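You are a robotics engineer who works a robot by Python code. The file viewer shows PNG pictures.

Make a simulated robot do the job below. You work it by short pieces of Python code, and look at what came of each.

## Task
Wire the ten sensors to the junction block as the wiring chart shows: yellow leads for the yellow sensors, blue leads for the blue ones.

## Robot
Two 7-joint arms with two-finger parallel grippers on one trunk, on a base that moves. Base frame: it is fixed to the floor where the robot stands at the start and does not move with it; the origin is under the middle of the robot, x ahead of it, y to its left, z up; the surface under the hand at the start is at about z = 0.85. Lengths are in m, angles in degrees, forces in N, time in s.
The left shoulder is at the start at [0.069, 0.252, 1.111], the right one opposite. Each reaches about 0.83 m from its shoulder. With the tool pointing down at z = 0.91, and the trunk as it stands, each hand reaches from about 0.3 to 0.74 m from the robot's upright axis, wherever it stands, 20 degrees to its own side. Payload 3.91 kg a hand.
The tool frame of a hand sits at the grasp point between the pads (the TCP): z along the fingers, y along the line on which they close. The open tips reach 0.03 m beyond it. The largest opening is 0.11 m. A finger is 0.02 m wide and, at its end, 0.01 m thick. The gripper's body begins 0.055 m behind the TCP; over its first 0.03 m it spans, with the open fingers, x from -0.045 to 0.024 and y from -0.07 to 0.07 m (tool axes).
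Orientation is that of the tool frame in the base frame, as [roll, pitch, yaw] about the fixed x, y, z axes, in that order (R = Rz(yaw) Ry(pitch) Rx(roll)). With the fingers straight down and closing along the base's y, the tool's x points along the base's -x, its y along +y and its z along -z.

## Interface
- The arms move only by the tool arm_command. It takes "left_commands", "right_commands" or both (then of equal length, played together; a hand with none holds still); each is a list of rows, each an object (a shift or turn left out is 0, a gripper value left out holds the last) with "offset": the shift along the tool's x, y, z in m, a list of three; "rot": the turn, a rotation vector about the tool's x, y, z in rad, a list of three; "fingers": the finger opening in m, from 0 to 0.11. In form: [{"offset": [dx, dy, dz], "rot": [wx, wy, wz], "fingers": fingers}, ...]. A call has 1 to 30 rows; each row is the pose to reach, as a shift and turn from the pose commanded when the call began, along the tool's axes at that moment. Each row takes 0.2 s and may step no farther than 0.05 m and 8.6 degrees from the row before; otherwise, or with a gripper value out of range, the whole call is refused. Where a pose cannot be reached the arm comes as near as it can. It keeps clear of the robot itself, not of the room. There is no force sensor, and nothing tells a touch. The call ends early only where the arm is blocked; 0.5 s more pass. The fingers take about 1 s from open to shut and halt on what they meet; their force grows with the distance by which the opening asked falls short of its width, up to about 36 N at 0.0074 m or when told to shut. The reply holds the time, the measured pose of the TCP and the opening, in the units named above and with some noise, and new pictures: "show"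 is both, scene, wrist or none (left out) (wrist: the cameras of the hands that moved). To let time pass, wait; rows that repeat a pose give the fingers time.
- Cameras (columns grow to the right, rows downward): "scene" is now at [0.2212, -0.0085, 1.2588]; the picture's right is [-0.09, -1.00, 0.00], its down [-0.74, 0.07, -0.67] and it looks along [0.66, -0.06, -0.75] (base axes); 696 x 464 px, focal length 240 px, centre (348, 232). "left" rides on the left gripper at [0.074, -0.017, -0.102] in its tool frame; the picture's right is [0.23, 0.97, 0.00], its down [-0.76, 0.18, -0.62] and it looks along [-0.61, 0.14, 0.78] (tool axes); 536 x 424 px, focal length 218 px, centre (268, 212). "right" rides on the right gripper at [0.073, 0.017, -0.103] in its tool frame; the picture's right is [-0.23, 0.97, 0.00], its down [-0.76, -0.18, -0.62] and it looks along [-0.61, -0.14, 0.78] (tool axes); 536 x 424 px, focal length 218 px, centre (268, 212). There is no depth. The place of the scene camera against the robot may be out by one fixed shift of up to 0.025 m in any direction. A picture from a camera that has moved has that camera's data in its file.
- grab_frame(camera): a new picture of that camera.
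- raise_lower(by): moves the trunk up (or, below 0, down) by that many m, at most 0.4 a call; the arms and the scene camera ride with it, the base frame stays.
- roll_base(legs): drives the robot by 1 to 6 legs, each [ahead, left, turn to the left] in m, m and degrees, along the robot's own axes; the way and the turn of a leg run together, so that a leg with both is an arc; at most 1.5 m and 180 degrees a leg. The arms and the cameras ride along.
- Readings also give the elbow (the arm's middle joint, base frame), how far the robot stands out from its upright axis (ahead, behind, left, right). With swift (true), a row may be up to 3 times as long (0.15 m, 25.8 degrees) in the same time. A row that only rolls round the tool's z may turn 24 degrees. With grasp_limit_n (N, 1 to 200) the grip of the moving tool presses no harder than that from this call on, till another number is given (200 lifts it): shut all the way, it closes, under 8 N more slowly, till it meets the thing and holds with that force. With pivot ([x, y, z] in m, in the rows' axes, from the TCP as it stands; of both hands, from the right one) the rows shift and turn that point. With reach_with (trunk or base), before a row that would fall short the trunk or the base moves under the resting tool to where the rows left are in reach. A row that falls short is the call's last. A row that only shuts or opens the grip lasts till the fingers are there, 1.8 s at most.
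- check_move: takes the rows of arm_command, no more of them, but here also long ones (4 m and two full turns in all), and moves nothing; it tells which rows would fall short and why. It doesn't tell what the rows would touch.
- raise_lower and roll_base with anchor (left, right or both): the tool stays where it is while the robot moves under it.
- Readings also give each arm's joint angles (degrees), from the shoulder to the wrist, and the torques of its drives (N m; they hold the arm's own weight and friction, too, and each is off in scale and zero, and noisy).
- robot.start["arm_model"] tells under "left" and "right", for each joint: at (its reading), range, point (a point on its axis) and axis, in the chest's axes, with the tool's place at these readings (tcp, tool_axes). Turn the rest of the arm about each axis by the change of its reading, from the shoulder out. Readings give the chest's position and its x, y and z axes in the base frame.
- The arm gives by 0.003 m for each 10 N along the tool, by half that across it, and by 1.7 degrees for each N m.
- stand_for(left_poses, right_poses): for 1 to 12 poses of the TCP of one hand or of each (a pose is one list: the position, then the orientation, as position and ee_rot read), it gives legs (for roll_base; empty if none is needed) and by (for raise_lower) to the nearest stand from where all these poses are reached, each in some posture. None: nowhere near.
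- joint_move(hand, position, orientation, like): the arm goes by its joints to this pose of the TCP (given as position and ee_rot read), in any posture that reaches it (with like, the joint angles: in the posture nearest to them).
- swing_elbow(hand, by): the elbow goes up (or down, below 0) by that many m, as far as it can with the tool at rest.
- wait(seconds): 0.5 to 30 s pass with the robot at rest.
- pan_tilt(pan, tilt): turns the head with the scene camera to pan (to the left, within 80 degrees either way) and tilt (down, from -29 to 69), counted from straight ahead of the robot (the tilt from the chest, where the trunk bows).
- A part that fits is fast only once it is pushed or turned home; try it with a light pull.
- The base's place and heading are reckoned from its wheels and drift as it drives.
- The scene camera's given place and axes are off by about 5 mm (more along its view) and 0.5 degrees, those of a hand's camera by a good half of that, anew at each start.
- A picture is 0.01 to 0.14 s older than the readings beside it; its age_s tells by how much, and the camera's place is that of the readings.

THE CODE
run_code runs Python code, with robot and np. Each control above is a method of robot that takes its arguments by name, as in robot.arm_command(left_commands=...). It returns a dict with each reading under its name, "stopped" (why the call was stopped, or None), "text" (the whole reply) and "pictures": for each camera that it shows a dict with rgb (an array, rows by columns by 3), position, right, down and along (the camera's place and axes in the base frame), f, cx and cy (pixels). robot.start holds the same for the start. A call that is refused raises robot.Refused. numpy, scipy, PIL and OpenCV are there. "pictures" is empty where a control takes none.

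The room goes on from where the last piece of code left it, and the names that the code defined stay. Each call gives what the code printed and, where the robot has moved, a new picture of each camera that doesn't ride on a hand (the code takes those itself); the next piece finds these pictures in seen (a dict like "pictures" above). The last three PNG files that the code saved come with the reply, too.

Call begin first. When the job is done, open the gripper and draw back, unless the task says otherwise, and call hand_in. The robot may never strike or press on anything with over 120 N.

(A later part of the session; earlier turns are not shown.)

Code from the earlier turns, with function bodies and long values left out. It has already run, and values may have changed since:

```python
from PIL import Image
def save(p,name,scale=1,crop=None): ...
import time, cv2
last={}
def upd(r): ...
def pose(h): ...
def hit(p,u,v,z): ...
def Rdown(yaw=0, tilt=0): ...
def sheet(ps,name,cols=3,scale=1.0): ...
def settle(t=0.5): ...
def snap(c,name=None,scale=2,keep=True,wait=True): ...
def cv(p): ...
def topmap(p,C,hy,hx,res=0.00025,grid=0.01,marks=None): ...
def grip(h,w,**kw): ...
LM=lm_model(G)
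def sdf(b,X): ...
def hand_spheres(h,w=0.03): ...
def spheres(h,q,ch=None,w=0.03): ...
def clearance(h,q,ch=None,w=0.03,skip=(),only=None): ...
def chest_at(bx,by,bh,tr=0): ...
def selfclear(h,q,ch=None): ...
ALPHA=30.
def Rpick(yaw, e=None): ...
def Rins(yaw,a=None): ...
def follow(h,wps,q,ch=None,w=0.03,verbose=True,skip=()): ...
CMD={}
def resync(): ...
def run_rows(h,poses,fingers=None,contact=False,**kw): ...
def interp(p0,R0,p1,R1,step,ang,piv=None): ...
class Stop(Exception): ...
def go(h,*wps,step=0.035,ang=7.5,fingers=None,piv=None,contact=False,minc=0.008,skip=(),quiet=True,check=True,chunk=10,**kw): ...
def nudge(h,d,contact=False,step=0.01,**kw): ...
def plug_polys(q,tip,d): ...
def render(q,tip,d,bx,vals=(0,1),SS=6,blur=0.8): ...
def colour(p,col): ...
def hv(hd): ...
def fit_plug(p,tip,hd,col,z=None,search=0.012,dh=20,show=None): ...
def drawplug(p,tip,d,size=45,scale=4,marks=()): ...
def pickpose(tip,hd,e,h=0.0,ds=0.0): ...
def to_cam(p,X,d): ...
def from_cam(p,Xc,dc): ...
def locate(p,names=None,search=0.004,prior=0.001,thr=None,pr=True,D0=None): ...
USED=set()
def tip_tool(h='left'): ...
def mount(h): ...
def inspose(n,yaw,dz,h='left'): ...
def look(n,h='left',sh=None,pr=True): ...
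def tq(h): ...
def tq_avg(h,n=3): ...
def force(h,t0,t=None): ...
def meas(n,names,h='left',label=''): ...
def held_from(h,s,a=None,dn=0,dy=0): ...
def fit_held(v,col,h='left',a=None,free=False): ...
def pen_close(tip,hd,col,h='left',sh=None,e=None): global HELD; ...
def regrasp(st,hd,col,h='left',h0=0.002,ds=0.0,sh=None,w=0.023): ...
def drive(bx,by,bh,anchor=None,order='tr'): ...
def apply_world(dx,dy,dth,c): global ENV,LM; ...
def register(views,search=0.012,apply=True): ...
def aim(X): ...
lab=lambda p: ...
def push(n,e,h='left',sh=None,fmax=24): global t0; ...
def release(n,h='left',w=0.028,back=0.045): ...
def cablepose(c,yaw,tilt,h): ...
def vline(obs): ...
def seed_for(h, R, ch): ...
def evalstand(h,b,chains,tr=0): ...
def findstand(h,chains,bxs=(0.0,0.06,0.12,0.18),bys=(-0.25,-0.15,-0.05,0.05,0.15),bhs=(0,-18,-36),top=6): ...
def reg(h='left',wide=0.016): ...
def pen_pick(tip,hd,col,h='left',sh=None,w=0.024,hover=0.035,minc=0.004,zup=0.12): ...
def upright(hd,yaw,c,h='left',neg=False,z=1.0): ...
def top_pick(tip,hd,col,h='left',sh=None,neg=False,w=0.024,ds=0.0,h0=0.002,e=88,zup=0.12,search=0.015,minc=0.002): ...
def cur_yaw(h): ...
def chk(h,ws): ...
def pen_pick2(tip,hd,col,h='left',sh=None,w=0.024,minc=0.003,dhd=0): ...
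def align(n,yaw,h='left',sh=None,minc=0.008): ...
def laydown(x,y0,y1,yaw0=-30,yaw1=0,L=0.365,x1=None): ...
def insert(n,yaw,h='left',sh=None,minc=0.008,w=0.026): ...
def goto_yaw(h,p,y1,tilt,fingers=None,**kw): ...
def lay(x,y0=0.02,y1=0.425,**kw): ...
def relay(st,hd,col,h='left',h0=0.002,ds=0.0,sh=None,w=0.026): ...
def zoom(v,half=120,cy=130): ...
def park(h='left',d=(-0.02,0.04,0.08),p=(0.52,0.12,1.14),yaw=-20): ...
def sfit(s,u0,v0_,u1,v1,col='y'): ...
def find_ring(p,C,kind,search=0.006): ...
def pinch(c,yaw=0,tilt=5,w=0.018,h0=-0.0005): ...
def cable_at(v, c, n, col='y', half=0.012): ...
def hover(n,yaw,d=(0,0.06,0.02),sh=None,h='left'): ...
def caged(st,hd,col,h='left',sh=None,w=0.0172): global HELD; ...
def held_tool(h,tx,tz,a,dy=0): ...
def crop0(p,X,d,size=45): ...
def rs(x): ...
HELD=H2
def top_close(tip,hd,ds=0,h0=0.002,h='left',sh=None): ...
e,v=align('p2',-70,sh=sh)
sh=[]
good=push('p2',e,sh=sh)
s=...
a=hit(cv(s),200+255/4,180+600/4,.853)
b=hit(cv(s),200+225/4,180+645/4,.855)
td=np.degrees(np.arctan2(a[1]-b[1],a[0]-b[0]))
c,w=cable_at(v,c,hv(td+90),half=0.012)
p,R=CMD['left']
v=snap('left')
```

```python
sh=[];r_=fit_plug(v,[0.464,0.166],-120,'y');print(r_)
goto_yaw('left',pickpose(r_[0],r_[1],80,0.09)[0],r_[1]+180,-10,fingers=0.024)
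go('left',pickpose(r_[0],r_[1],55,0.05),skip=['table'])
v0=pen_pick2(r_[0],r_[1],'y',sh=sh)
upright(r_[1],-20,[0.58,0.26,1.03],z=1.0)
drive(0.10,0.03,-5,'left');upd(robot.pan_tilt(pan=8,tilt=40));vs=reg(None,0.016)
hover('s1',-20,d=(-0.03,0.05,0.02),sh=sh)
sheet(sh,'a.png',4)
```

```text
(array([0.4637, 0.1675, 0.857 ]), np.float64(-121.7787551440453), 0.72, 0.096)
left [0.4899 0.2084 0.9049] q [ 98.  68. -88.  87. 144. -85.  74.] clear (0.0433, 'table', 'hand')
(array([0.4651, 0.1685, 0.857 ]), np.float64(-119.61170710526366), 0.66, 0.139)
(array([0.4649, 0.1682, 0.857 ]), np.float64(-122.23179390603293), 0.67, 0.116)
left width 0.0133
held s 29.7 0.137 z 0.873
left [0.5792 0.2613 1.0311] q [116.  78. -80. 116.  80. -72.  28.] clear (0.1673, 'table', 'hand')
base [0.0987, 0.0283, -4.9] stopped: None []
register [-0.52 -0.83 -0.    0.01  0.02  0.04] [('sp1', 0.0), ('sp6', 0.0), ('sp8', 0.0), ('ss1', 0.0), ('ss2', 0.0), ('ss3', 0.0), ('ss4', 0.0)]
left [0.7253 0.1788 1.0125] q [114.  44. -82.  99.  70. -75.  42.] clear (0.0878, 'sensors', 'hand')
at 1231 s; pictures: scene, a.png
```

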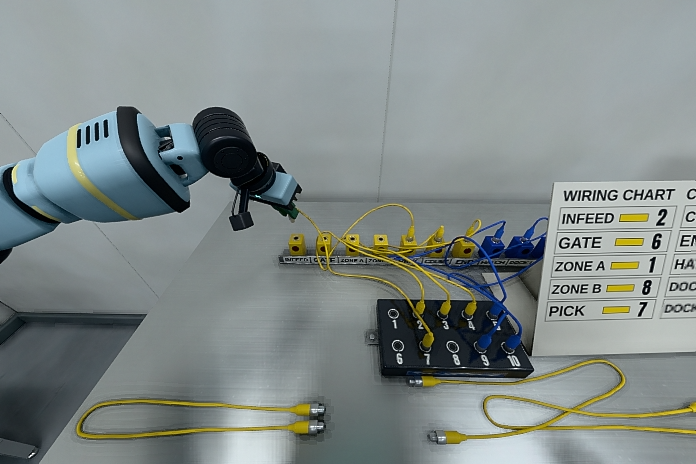

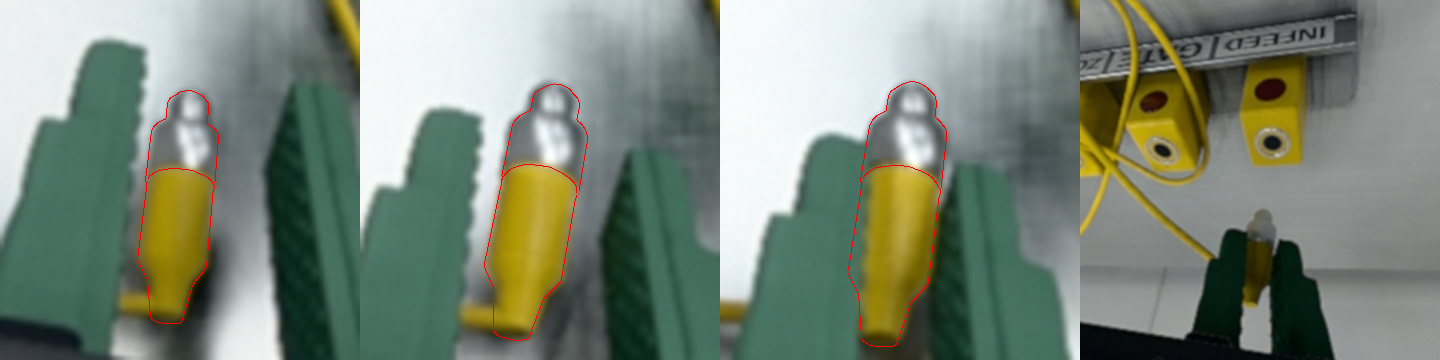

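```python
sh=[];insert('s1',-20,sh=sh)
sheet(sh,'ins.png',3)
print(USED)
```

```text
left [0.7236 0.1787 0.9862] q [113.  44. -84. 100.  68. -72.  43.] clear (0.0612, 'sensors', 'hand')
 look 4 [-0.2  0.7 23.4] mean [-0.2  0.7 23.4]
 look 4 [ 1.3  0.5 15.5] mean [ 1.3  0.5 15.5]
 rings ['s1 0.98 0.0', 's2 0.98 0.1', 's3 0.96 0.1'] D [1.2 0.9 1. ]
 look 3 [-0.4 -0.9 11.8] mean [-0.4 -0.9 11.8]
['0:1.3/1N', '-2:-0.4/2N', '-4:-1.5/3N', '-6:-2.5/5N', '-8:-3.3/7N', '-10:-4.3/10N', '-12:-5.0/9N', '-13:-5.0/12N', '-14:-8.3/10N', '-16:-9.4/10N', '-18:-10.6/14N', '-19:-10.6/16N', '-21:-9.1/17N', '-22:-9.2/20N']
 end tip [-0.1 -0.1 -9.2] F [-2.   2.8 20.4] rings 2
 pull tip [ 0.3 -0.4 -9.5] F [  1.2  -0.5 -10. ]
 SEATED
left width 0.0262
{'s5', 's7', 's10', 'p10', 'p5', 'p4', 's8', 's9', 's1', 'p7', 'p2', 'p3', 'p9', 's6'}
at 1248 s; pictures: scene, ins.png
```

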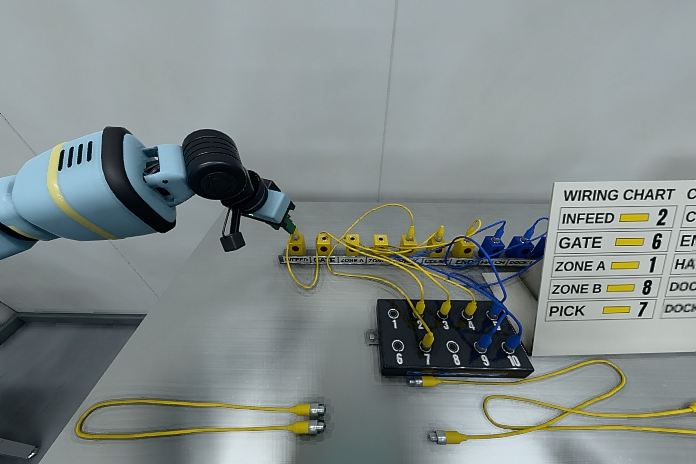

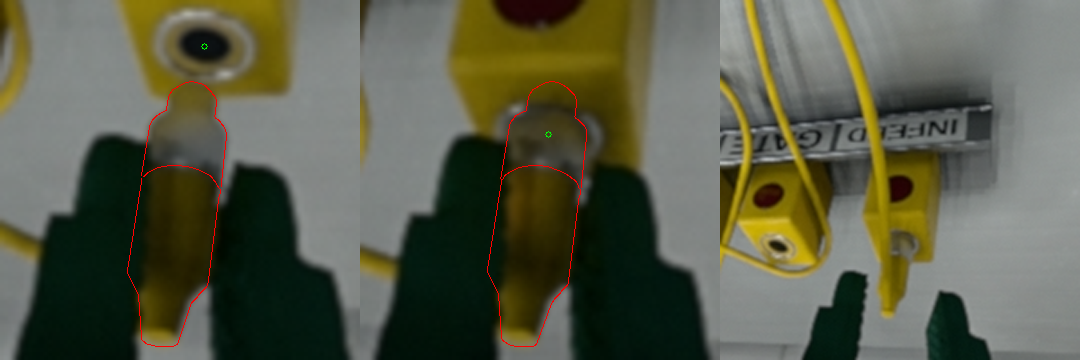

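```python
import inspect
print(pose('left'))
s=snap('scene'); save(s,'sc.png',2)
```

```text
(array([0.7018, 0.1886, 0.989 ]), array([[-0.8165,  0.3412,  0.4658],
       [ 0.2939,  0.94  , -0.1733],
       [-0.497 , -0.0045, -0.8678]]))
at 1248 s; pictures: scene, sc.png
```

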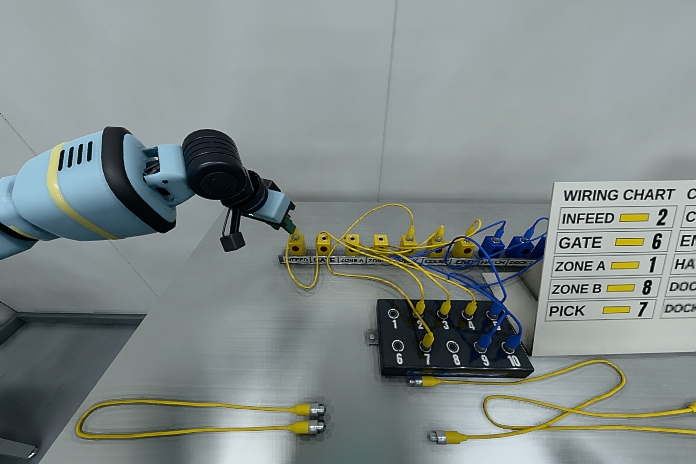

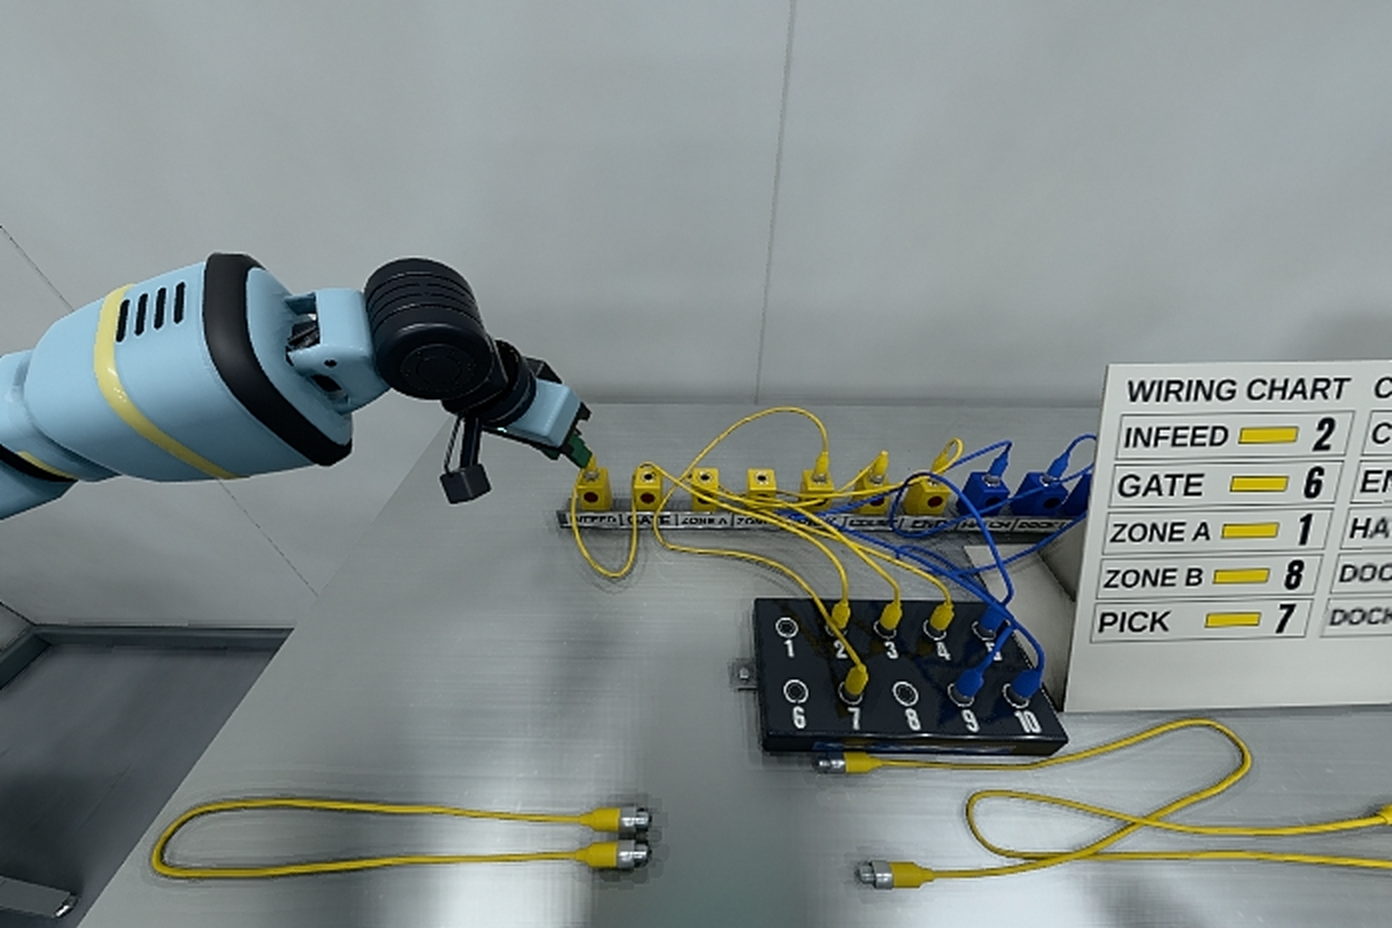

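```python
park(d=(-0.02,0.02,0.08),p=(0.55,0.2,1.14))
s=snap('scene'); save(s,'sc.png',3,(380,330,696,464))
print({k:np.round(v,3) for k,v in LM.items()})
```

```text
{'p1': array([ 0.569, -0.048,  0.887]), 'p2': array([ 0.571, -0.093,  0.887]), 'p3': array([ 0.572, -0.139,  0.887]), 'p4': array([ 0.574, -0.185,  0.887]), 'p5': array([ 0.576, -0.231,  0.887]), 'p6': array([ 0.509, -0.05 ,  0.887]), 'p7': array([ 0.511, -0.096,  0.887]), 'p8': array([ 0.513, -0.142,  0.887]), 'p9': array([ 0.514, -0.187,  0.887]), 'p10': array([ 0.516, -0.233,  0.887]), 's1': array([0.743, 0.173, 0.912]), 's2': array([0.745, 0.105, 0.912]), 's3': array([0.748, 0.037, 0.912]), 's4': array([ 0.751, -0.031,  0.912]), 's5': array([ 0.753, -0.098,  0.912]), 's6': array([ 0.756, -0.166,  0.912]), 's7': array([ 0.758, -0.234,  0.912]), 's8': array([ 0.761, -0.302,  0.912]), 's9': array([ 0.764, -0.37 ,  0.912]), 's10': array([ 0.766, -0.438,  0.912])}
at 1251 s; pictures: scene, sc.png
```

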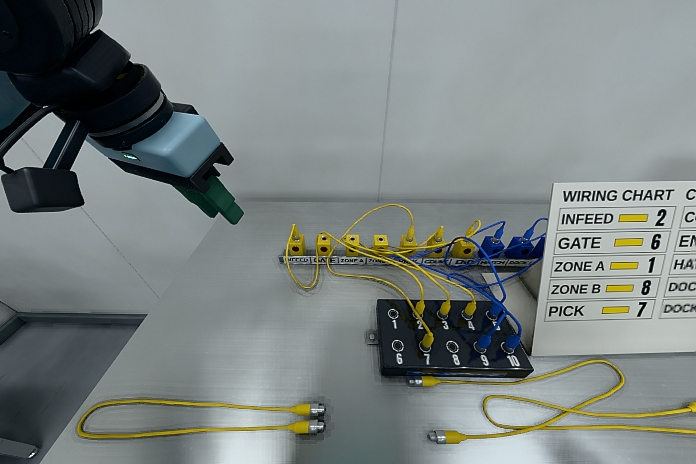

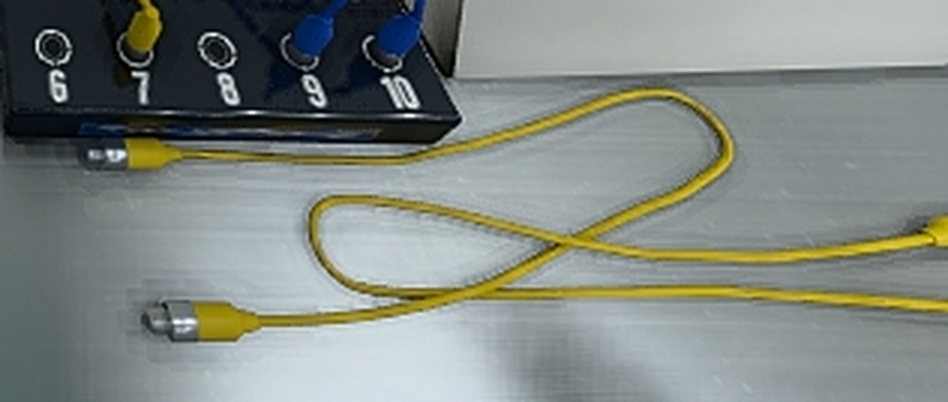

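```python
s=snap('scene')
rA=sfit(s,325,410,293,410); rB=sfit(s,325,427,290,427)
chains=[(rA[1]+180,[pickpose(rA[0],rA[1],55,0.08),pickpose(rA[0],rA[1],ALPHA,0.0)]),(rB[1]+180,[pickpose(rB[0],rB[1],55,0.08),pickpose(rB[0],rB[1],ALPHA,0.0)]),(-10,[inspose('p8',-10,0.05),inspose('p8',-10,-0.02)])]
o=findstand('left',chains,bxs=(-0.09,-0.05,-0.01,0.03),bys=(-0.18,-0.12,-0.06,0.0),bhs=(-5,-13,-20))
print(ALPHA)
```

```text
[0.4198 0.0639 0.857 ] -87 (array([0.4203, 0.0654, 0.857 ]), np.float64(-86.71451518435627), 0.79, 0.117)
[0.3997 0.0612 0.857 ] -87 (array([0.3994, 0.0633, 0.857 ]), np.float64(-86.37445009635952), 0.78, 0.137)
0.96 (-0.09, -0.12, -5) [107.  69. -75. 109. 112. -70. 135.] [ 85.  71. -73. 100. 139. -52.  97.] [107.  71. -75. 114. 111. -68. 137.] [ 86.  74. -75. 105. 139. -48.  97.] [126.  19. -92.  96.  68. -81.  74.] [120.  19. -96.  96.  61. -76.  77.]
0.86 (-0.05, -0.12, -5) [108.  74. -76. 118. 111. -67. 138.] [ 87.  77. -78. 109. 141. -47.  96.] [108.  77. -76. 123. 111. -66. 140.] [ 88.  80. -81. 113. 141. -44.  95.] [127.  20. -91. 104.  68. -84.  81.] [120.  20. -96. 105.  60. -79.  84.]
0.84 (-0.09, -0.06, -13) [108.  75. -76. 118. 108. -64. 145.] [ 86.  79. -78. 110. 140. -40.  99.] [108.  78. -77. 123. 107. -63. 148.] [ 87.  82. -81. 115. 140. -36.  99.] [127.  20. -93.  96.  68. -84.  80.] [121.  20. -97.  96.  61. -79.  84.]
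0.68 (-0.09, -0.18, -5) [108.  75. -76. 105. 116. -73. 125.] [ 89.  75. -78.  94. 146. -59.  88.] [109.  78. -77. 110. 116. -71. 127.] [ 90.  79. -81.  99. 147. -56.  87.] [124.  29. -90. 103.  67. -81.  71.] [118.  29. -94. 103.  60. -76.  74.]
0.62 (-0.05, -0.18, -5) [109.  81. -78. 114. 117. -70. 127.] [ 92.  82. -84. 102. 148. -54.  86.] [110.  84. -79. 118. 117. -69. 128.] [ 94.  85. -88. 107. 149. -52.  85.] [125.  31. -89. 112.  67. -84.  77.] [118.  31. -94. 112.  58. -80.  80.]
0.62 (-0.05, -0.18, -20) [118. 108. -88. 123. 120. -70. 123.] [ 122.  108. -117.  110.  149.  -56.   81.] [119. 112. -89. 127. 119. -70. 124.] [ 125.  112. -120.  114.  145.  -56.   84.] [124.  52. -87. 127.  66. -90.  84.] [116.  52. -92. 127.  56. -85.  87.]
30.0
at 1252 s; pictures: scene
```

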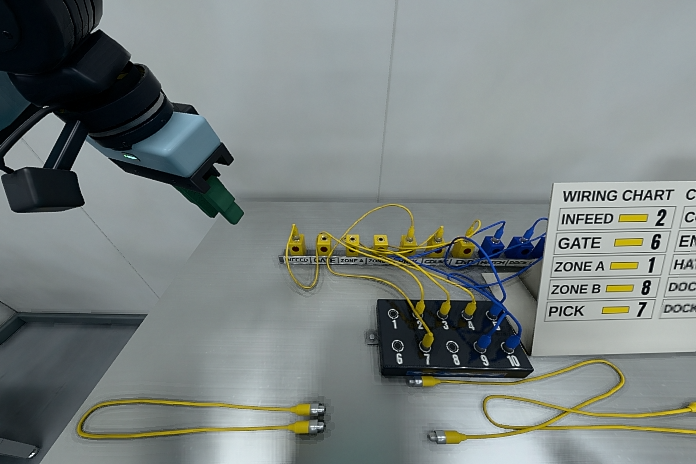

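```python
drive(-0.06,-0.10,-7); upd(robot.pan_tilt(pan=10,tilt=38)); vs=reg('left',0.016)
goto_yaw('left',[0.44,0.14,0.98],85,-5,fingers=0.018,quiet=False)
v=snap('left'); save(v,'l.png',2)
Image.fromarray(topmap(v,np.array([0.43,0.12,0.853]),0.12,0.07,0.0003,0.01)).save('tm.png')
```

```text
base [-0.0604, -0.1008, -7.1] stopped: None []
register [ 0.22  0.07 -0.26 -0.01 -0.    0.15  0.    0.    0.  ] [('sp1', 0.1), ('sp6', 0.2), ('sp8', 0.1)]
left [0.4401 0.1408 0.9796] q [114.  62. -83. 111.  94. -92. 142.] clear (0.118, 'table', 'hand')
at 1261 s; pictures: scene, l.png, tm.png
```

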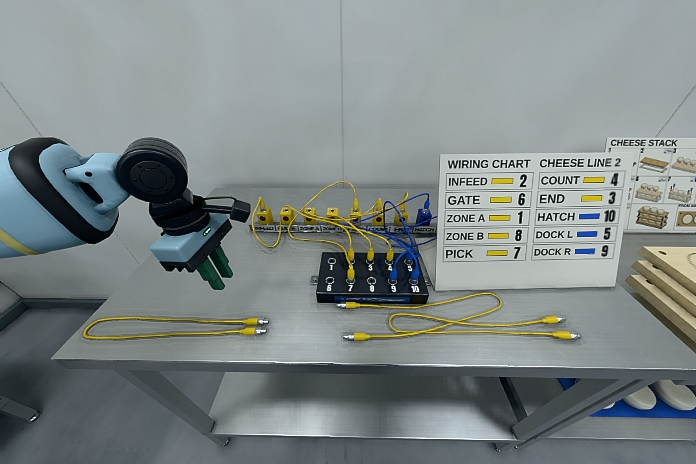

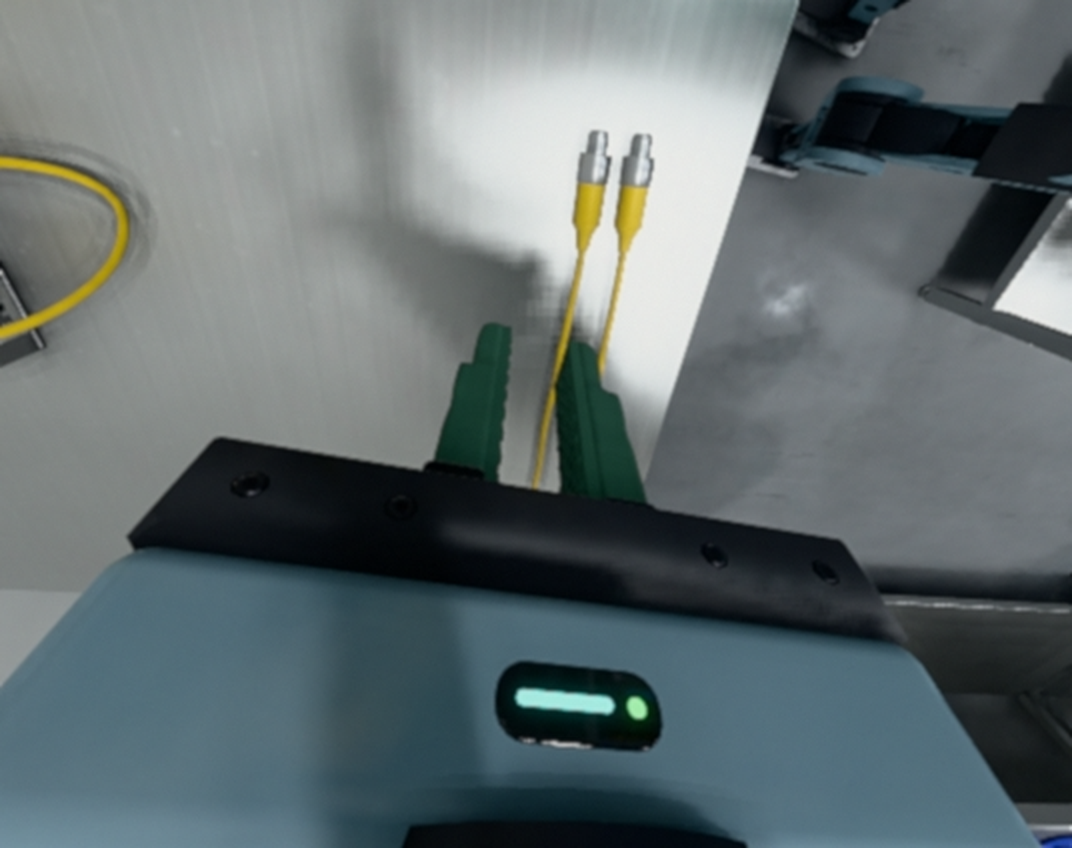

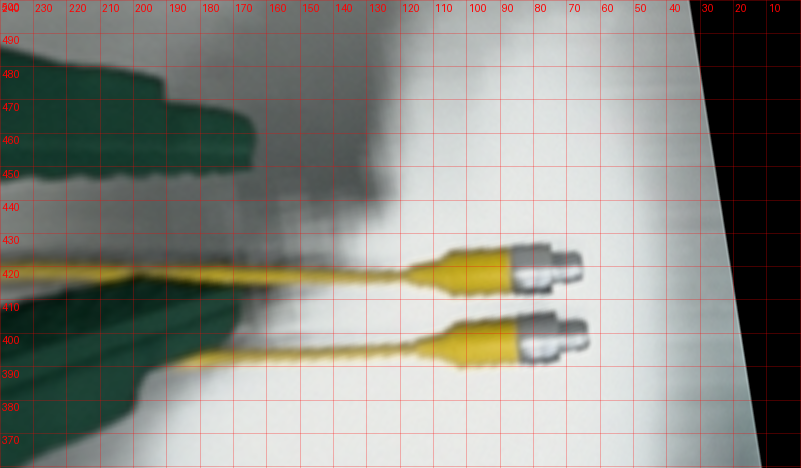

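```python
c=np.array([0.4172,0.136])
go('left',cablepose(c,90,-5,0.03),fingers=0.012,quiet=False)
v=snap('left'); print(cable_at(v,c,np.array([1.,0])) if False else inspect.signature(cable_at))
Image.fromarray(topmap(v,np.array([0.42,0.11,0.852]),0.06,0.04,0.00015,0.01)).save('tm.png')
```

```text
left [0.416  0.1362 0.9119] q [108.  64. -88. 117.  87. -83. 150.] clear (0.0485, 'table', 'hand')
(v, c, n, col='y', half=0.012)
at 1262 s; pictures: scene, tm.png
```

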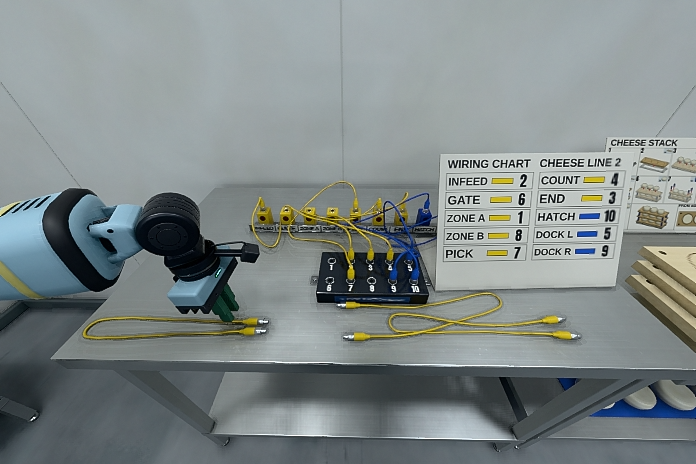

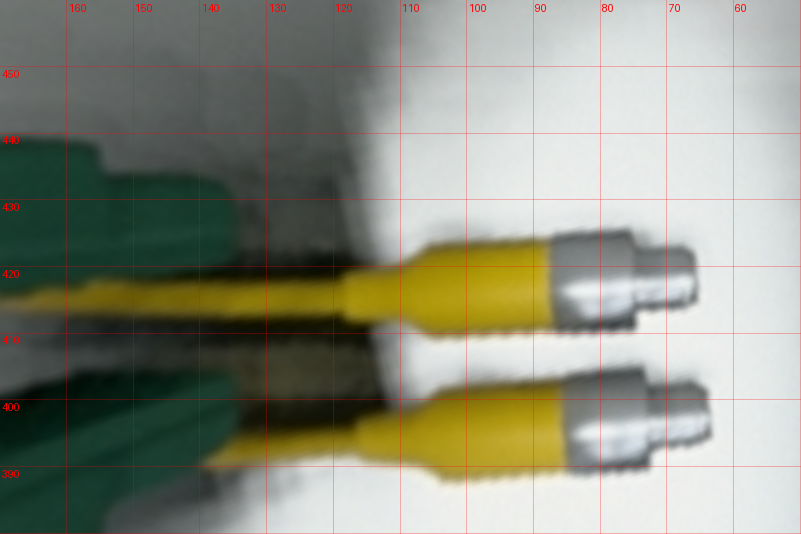

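```python
c=np.array([0.4163,0.136])
pinch(c,90,-5,w=0.012)
print(last['left_grip_width'])
go('left',cablepose([0.45,0.136],93,-5,0.012),cablepose([0.45,0.136],93,-5,0.001),step=0.012,skip=['table'],minc=0.002)
grip('left',0.022);nudge('left',[0,0,0.06],step=0.02)
v=snap('left')
Image.fromarray(topmap(v,np.array([0.43,0.10,0.857]),0.07,0.06,0.0002,0.01)).save('tm.png')
```

```text
left width 0.0027
0.0027
left width 0.0218
at 1270 s; pictures: scene, tm.png
```

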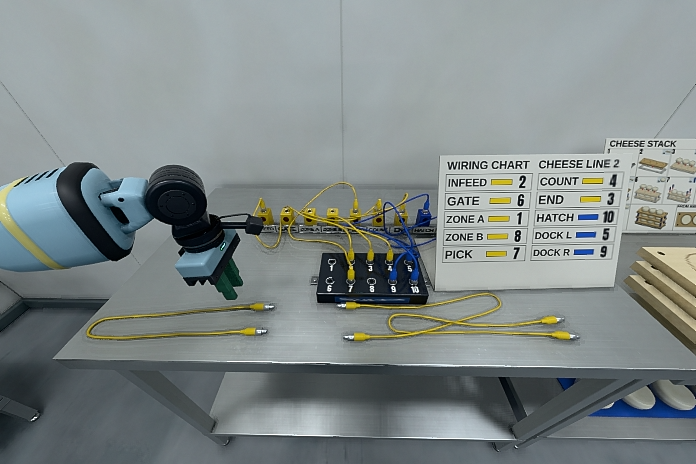

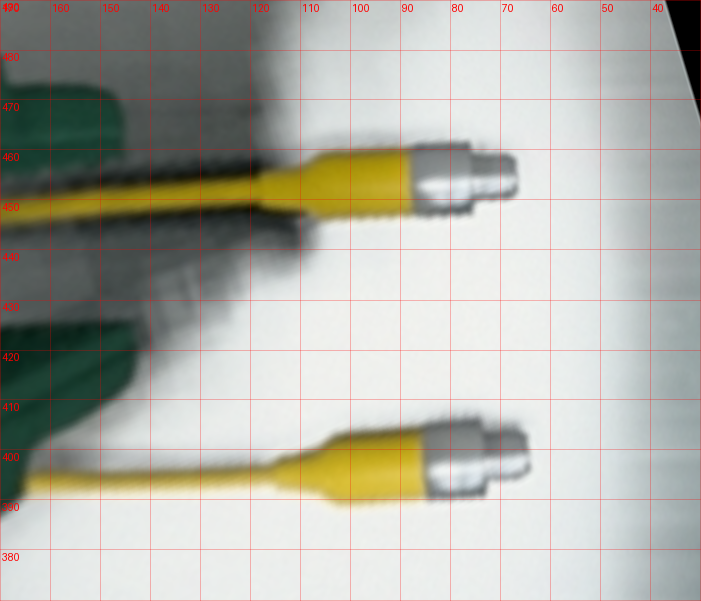

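```python
sh=[];tip=np.array([0.4545,0.067]);hd=-87
goto_yaw('left',pickpose(tip,hd,80,0.08)[0],hd+180,-10,fingers=0.024); go('left',pickpose(tip,hd,55,0.06)); pen_pick2(tip,hd,'y',sh=sh)
sheet(sh,'pk.png',3)
for yw in (-10,-25,-40):
    print(yw);o=findstand('left',[(yw,[inspose('s4',yw,0.05),inspose('s4',yw,-0.02)])],bxs=(-0.06,0.03,0.10,0.16),bys=(-0.1,-0.05),bhs=(-7,),top=3)
```

```text
left [0.4514 0.1163 0.9057] q [ 84.  71. -75. 101. 139. -50.  99.] clear (0.0434, 'table', 'hand')
(array([0.4567, 0.0673, 0.857 ]), np.float64(-85.27478422098079), 0.75, 0.084)
(array([0.4557, 0.0674, 0.857 ]), np.float64(-85.76996144435303), 0.65, 0.135)
left width 0.0135
held s 27.6 0.179 z 0.8729
-10
1.4 (0.1, -0.1, -7) [125.  34. -88.  96.  70. -80.  61.] [119.  34. -91.  97.  63. -75.  64.]
1.29 (0.03, -0.1, -7) [126.  27. -90.  77.  73. -74.  49.] [120.  28. -92.  78.  68. -69.  52.]
1.24 (0.1, -0.05, -7) [127.  26. -90.  91.  70. -80.  64.] [121.  26. -93.  92.  64. -75.  67.]
-25
1.58 (0.1, -0.1, -7) [123.  37. -84.  96.  74. -75.  43.] [116.  38. -87.  97.  67. -69.  45.]
1.4 (0.03, -0.1, -7) [123.  30. -85.  77.  77. -71.  30.] [117.  31. -88.  78.  73. -65.  33.]
1.38 (0.1, -0.05, -7) [124.  30. -86.  92.  73. -75.  46.] [118.  30. -89.  93.  67. -70.  49.]
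-40
1.7 (0.1, -0.1, -7) [120.  39. -80.  94.  80. -73.  23.] [113.  40. -83.  95.  74. -66.  24.]
1.47 (0.1, -0.05, -7) [121.  32. -82.  90.  79. -72.  27.] [115.  32. -85.  91.  73. -66.  28.]
1.44 (0.03, -0.1, -7) [121.  31. -81.  73.  84. -70.  10.] [115.  32. -83.  75.  80. -64.  10.]
at 1278 s; pictures: scene, pk.png
```

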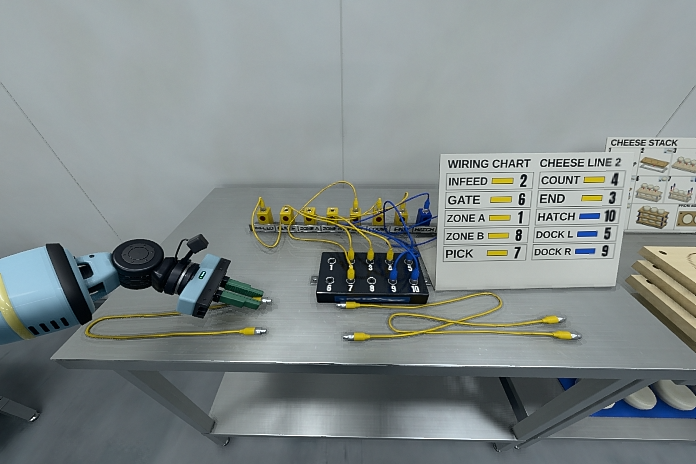

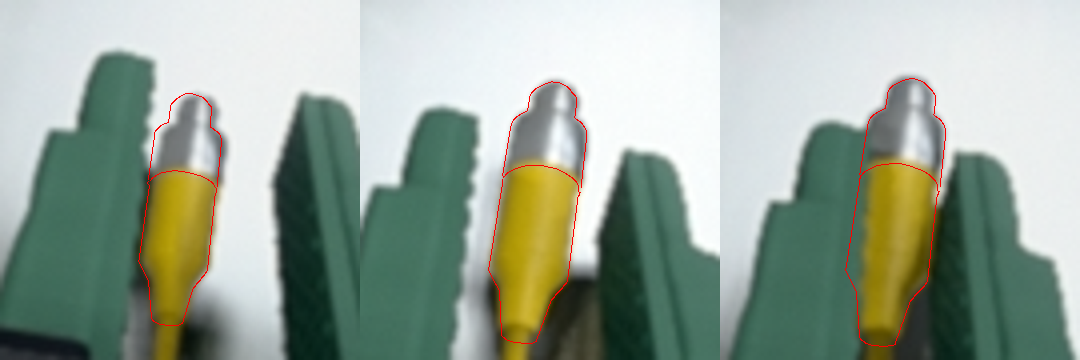

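```python
upright(-86,-10,[0.52,0.04,1.03])
v=snap('left');save(v,'l.png',1.5)
```

```text
left [0.5195 0.0405 1.0299] q [120.  48. -87. 112.  68. -80.  63.] clear (0.1389, 'block', 'hand')
at 1285 s; pictures: scene, l.png
```

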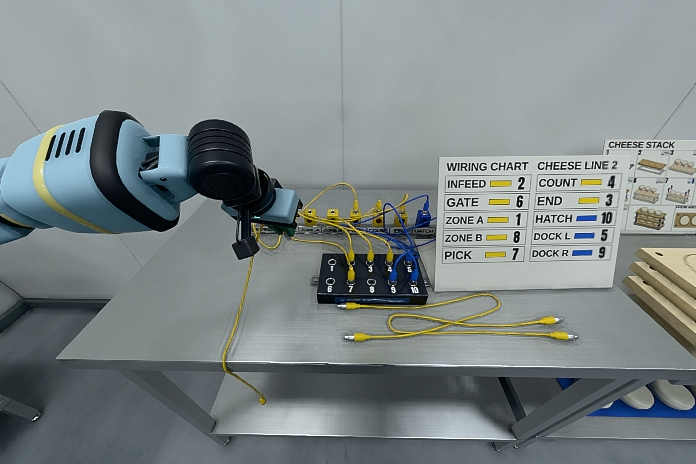

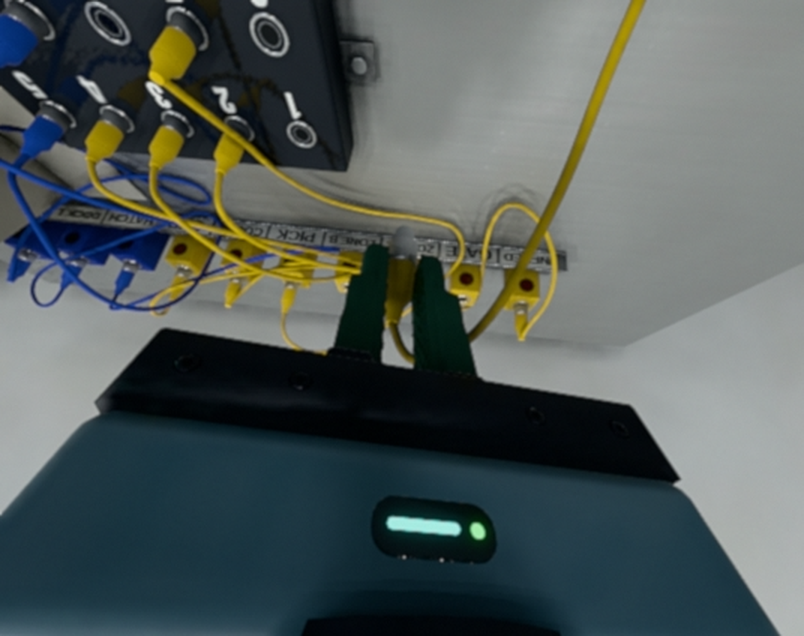

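```python
go('left',([0.53,0.07,1.15],Rdown(-10,35)),([0.58,0.10,1.28],Rdown(-10,45)),step=0.02,quiet=False);settle(1.0)
s=snap('scene');save(s,'sc.png',2,(100,100,450,450))
```

```text
left [0.581  0.1004 1.28  ] q [139.  45. -76.  90.  77. -87.  40.] clear (0.3177, 'table', 'upper')
at 1294 s; pictures: scene, sc.png
```

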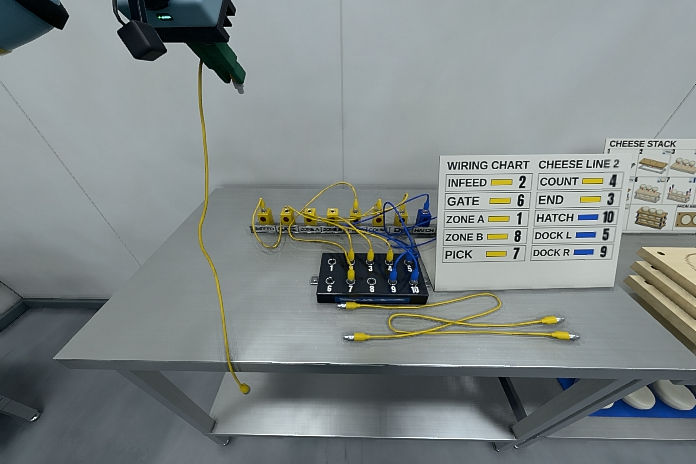

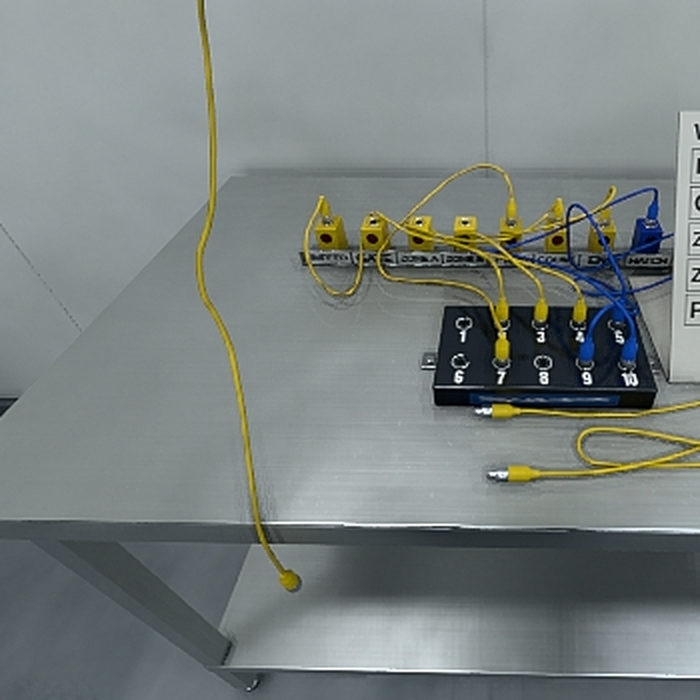

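```python
go('left',([0.60,0.14,1.38],Rdown(-10,60)),([0.66,0.20,1.44],Rdown(-10,68)),step=0.015,quiet=False);settle(1.0)
s=snap('scene');save(s,'sc.png',2,(100,100,450,450))
```

```text
left [0.6593 0.2013 1.4411] q [146.  40. -70.  58.  72. -70.  14.] clear (0.338, 'table', 'upper')
at 1302 s; pictures: scene, sc.png
```

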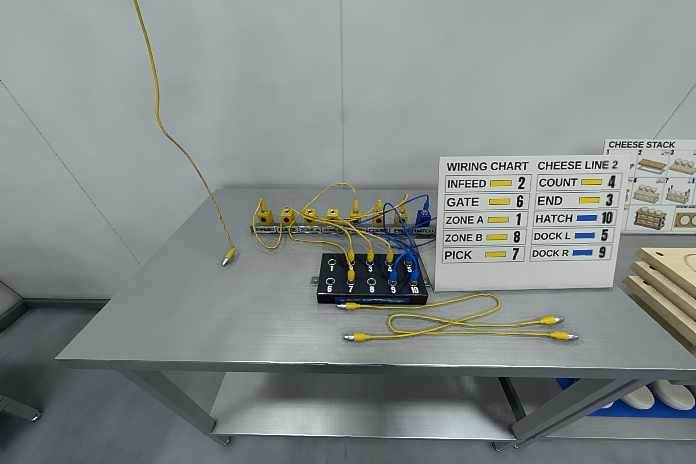

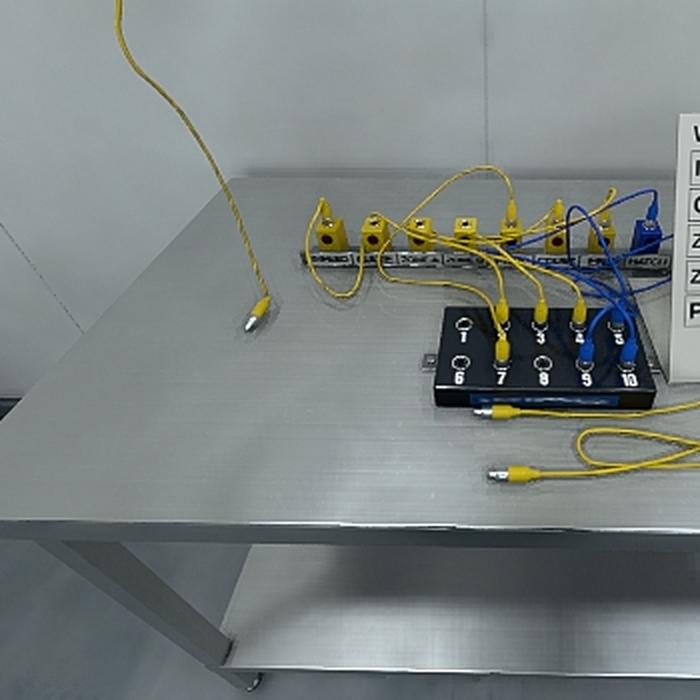

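```python
sh=[]
def sshot(crop=(130,150,430,390)):
    s=snap('scene');sh.append(cv2.resize(s['rgb'][crop[1]:crop[3],crop[0]:crop[2]],(450,360),interpolation=cv2.INTER_CUBIC));return s
go('left',([0.56,0.03,1.45],Rdown(-10,68)),step=0.015,quiet=False);settle(1.0);sshot()
go('left',([0.56,0.12,1.43],Rdown(-10,68)),([0.56,0.22,1.40],Rdown(-10,65)),step=0.015,quiet=False);settle(0.6);sshot()
sheet(sh,'d.png',2)
```

```text
left [0.5607 0.0298 1.4494] q [150.  33. -72.  82.  65. -82.  44.] clear (0.3467, 'table', 'upper')
left [0.5597 0.2198 1.4003] q [145.  58. -69.  89.  75. -78.  27.] clear (0.3348, 'table', 'upper')
at 1316 s; pictures: scene, d.png
```

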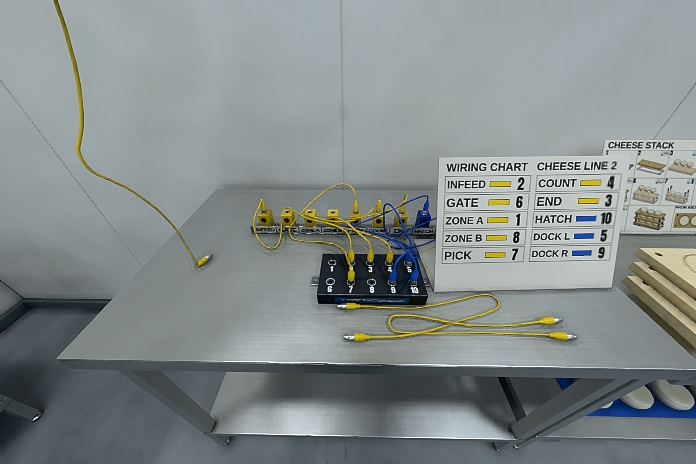

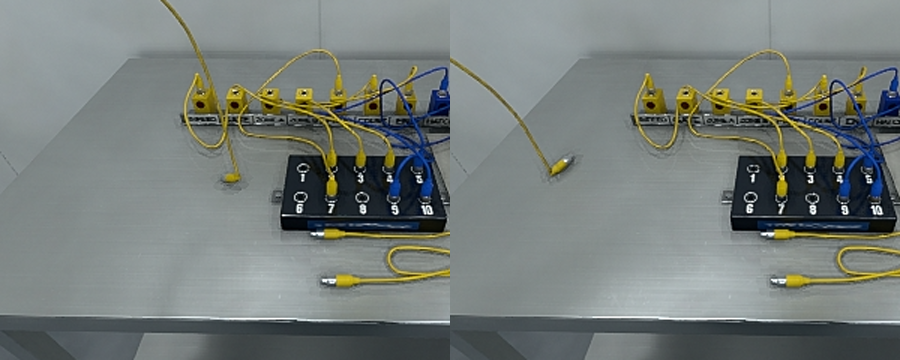

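```python
sh=[]
go('left',([0.55,0.15,1.32],Rdown(-10,58)),step=0.015,quiet=False);settle(0.5);sshot((60,150,360,390))
go('left',([0.56,0.08,1.22],Rdown(-15,45)),step=0.015,quiet=False);settle(0.5);sshot((60,150,360,390))
sheet(sh,'d.png',2)
```

```text
left [0.5493 0.1503 1.3206] q [141.  57. -74. 101.  73. -80.  41.] clear (0.3235, 'table', 'upper')
left [0.5599 0.08   1.2205] q [134.  50. -78. 102.  76. -81.  44.] clear (0.3053, 'table', 'upper')
at 1323 s; pictures: scene, d.png
```

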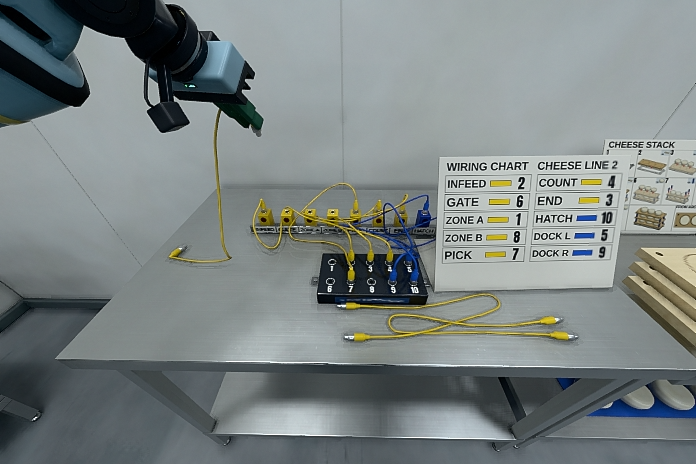

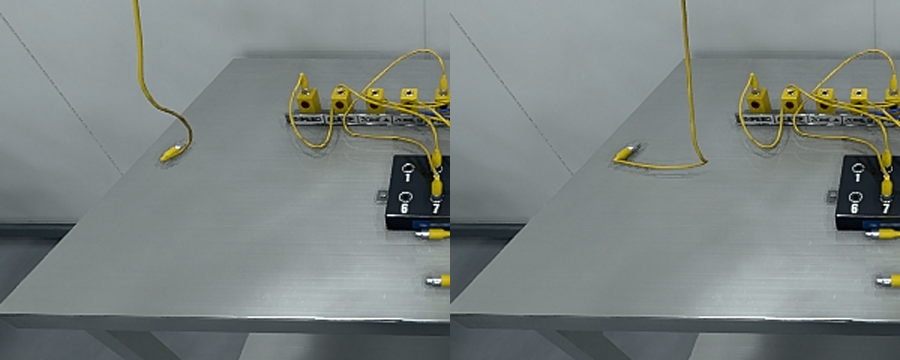

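```python
sh=[]
go('left',([0.53,-0.04,1.19],Rdown(-10,38)),step=0.015,quiet=False);settle(0.4);sshot((60,150,360,390))
go('left',([0.49,-0.12,1.12],Rdown(-10,30)),step=0.015,quiet=False);settle(0.4);sshot((60,150,360,390))
sheet(sh,'d.png',2)
v=snap('left');save(v,'l.png',1.5)
```

```text
left [ 0.5305 -0.0405  1.1898] q [133.  32. -80. 100.  74. -90.  64.] clear (0.2555, 'chart', 'hand')
Traceback (most recent call last):
  File "code144", line 2, in <module>
    go('left',([0.53,-0.04,1.19],Rdown(-10,38)),step=0.015,quiet=False);settle(0.4);sshot((60,150,360,390))
                                                                        ~~~~~~^^^^^
  File "code13", line 2, in settle
    def settle(t=0.5): return upd(robot.wait(seconds=t))
                                  ~~~~~~~~~~^^^^^^^^^^^
Refused: 0.4 is not a number from 0.5 to 30
at 1325 s; pictures: scene
```

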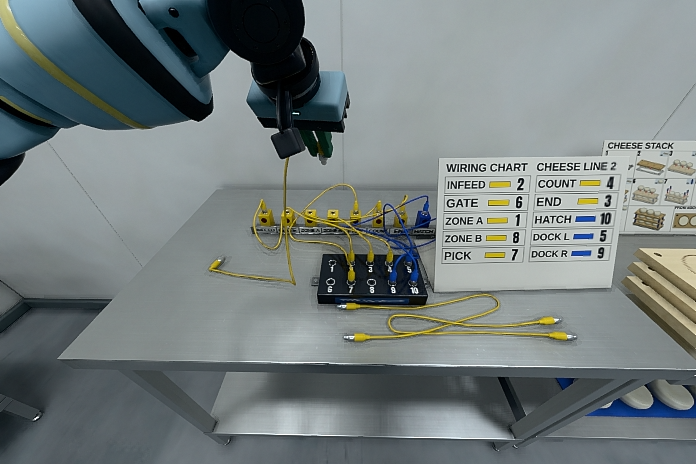

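```python
drive(0.09,-0.08,-7,anchor='left'); upd(robot.pan_tilt(pan=10,tilt=40)); vs=reg('left',0.016)
go('left',([0.62,0.0,1.15],Rdown(-25,30)),step=0.015,quiet=False);settle(0.5)
v=snap('left');save(v,'l.png',2)
```

```text
base [0.085, -0.0786, -7.0] stopped: None []
register [-0.67  1.05  0.3   0.02 -0.02  0.06  0.    0.    0.  ] [('sp1', 0.0), ('sp6', 0.0), ('sp8', 0.0), ('ss4', 0.0)]
left [0.6201 0.0005 1.151 ] q [129.  40. -76. 111.  84. -89.  53.] clear (0.2452, 'sensors', 'hand')
at 1334 s; pictures: scene, l.png
```

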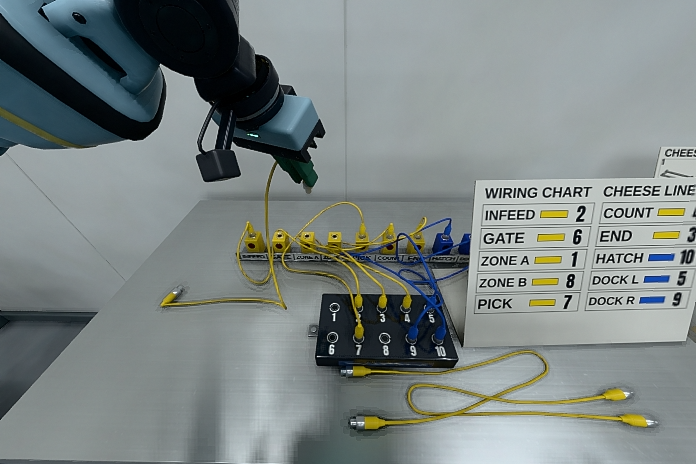

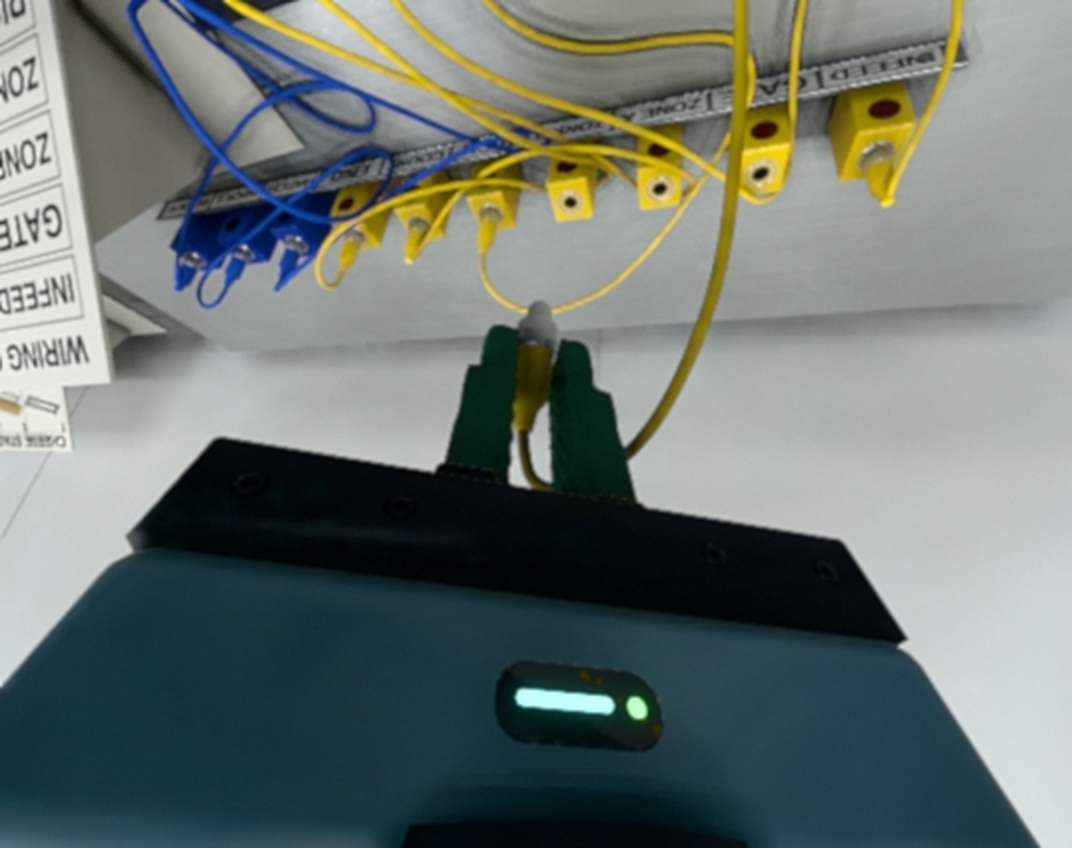

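```python
sh=[]
hover('s2',-10,d=(-0.02,-0.01,0.06),sh=sh)
v=snap('left');save(v,'l.png',2)
s_,err=fit_held(v,'y','left',ALPHA);print(s_,err)
sheet(sh+[drawplug(v,*from_cam(v,*HELD))],'d.png',2)
```

```text
left [0.7306 0.1099 1.013 ] q [115.  50. -84. 100.  68. -75.  49.] clear (0.0888, 'sensors', 'hand')
0.028900000000000012 0.176
at 1338 s; pictures: scene, l.png, d.png
```

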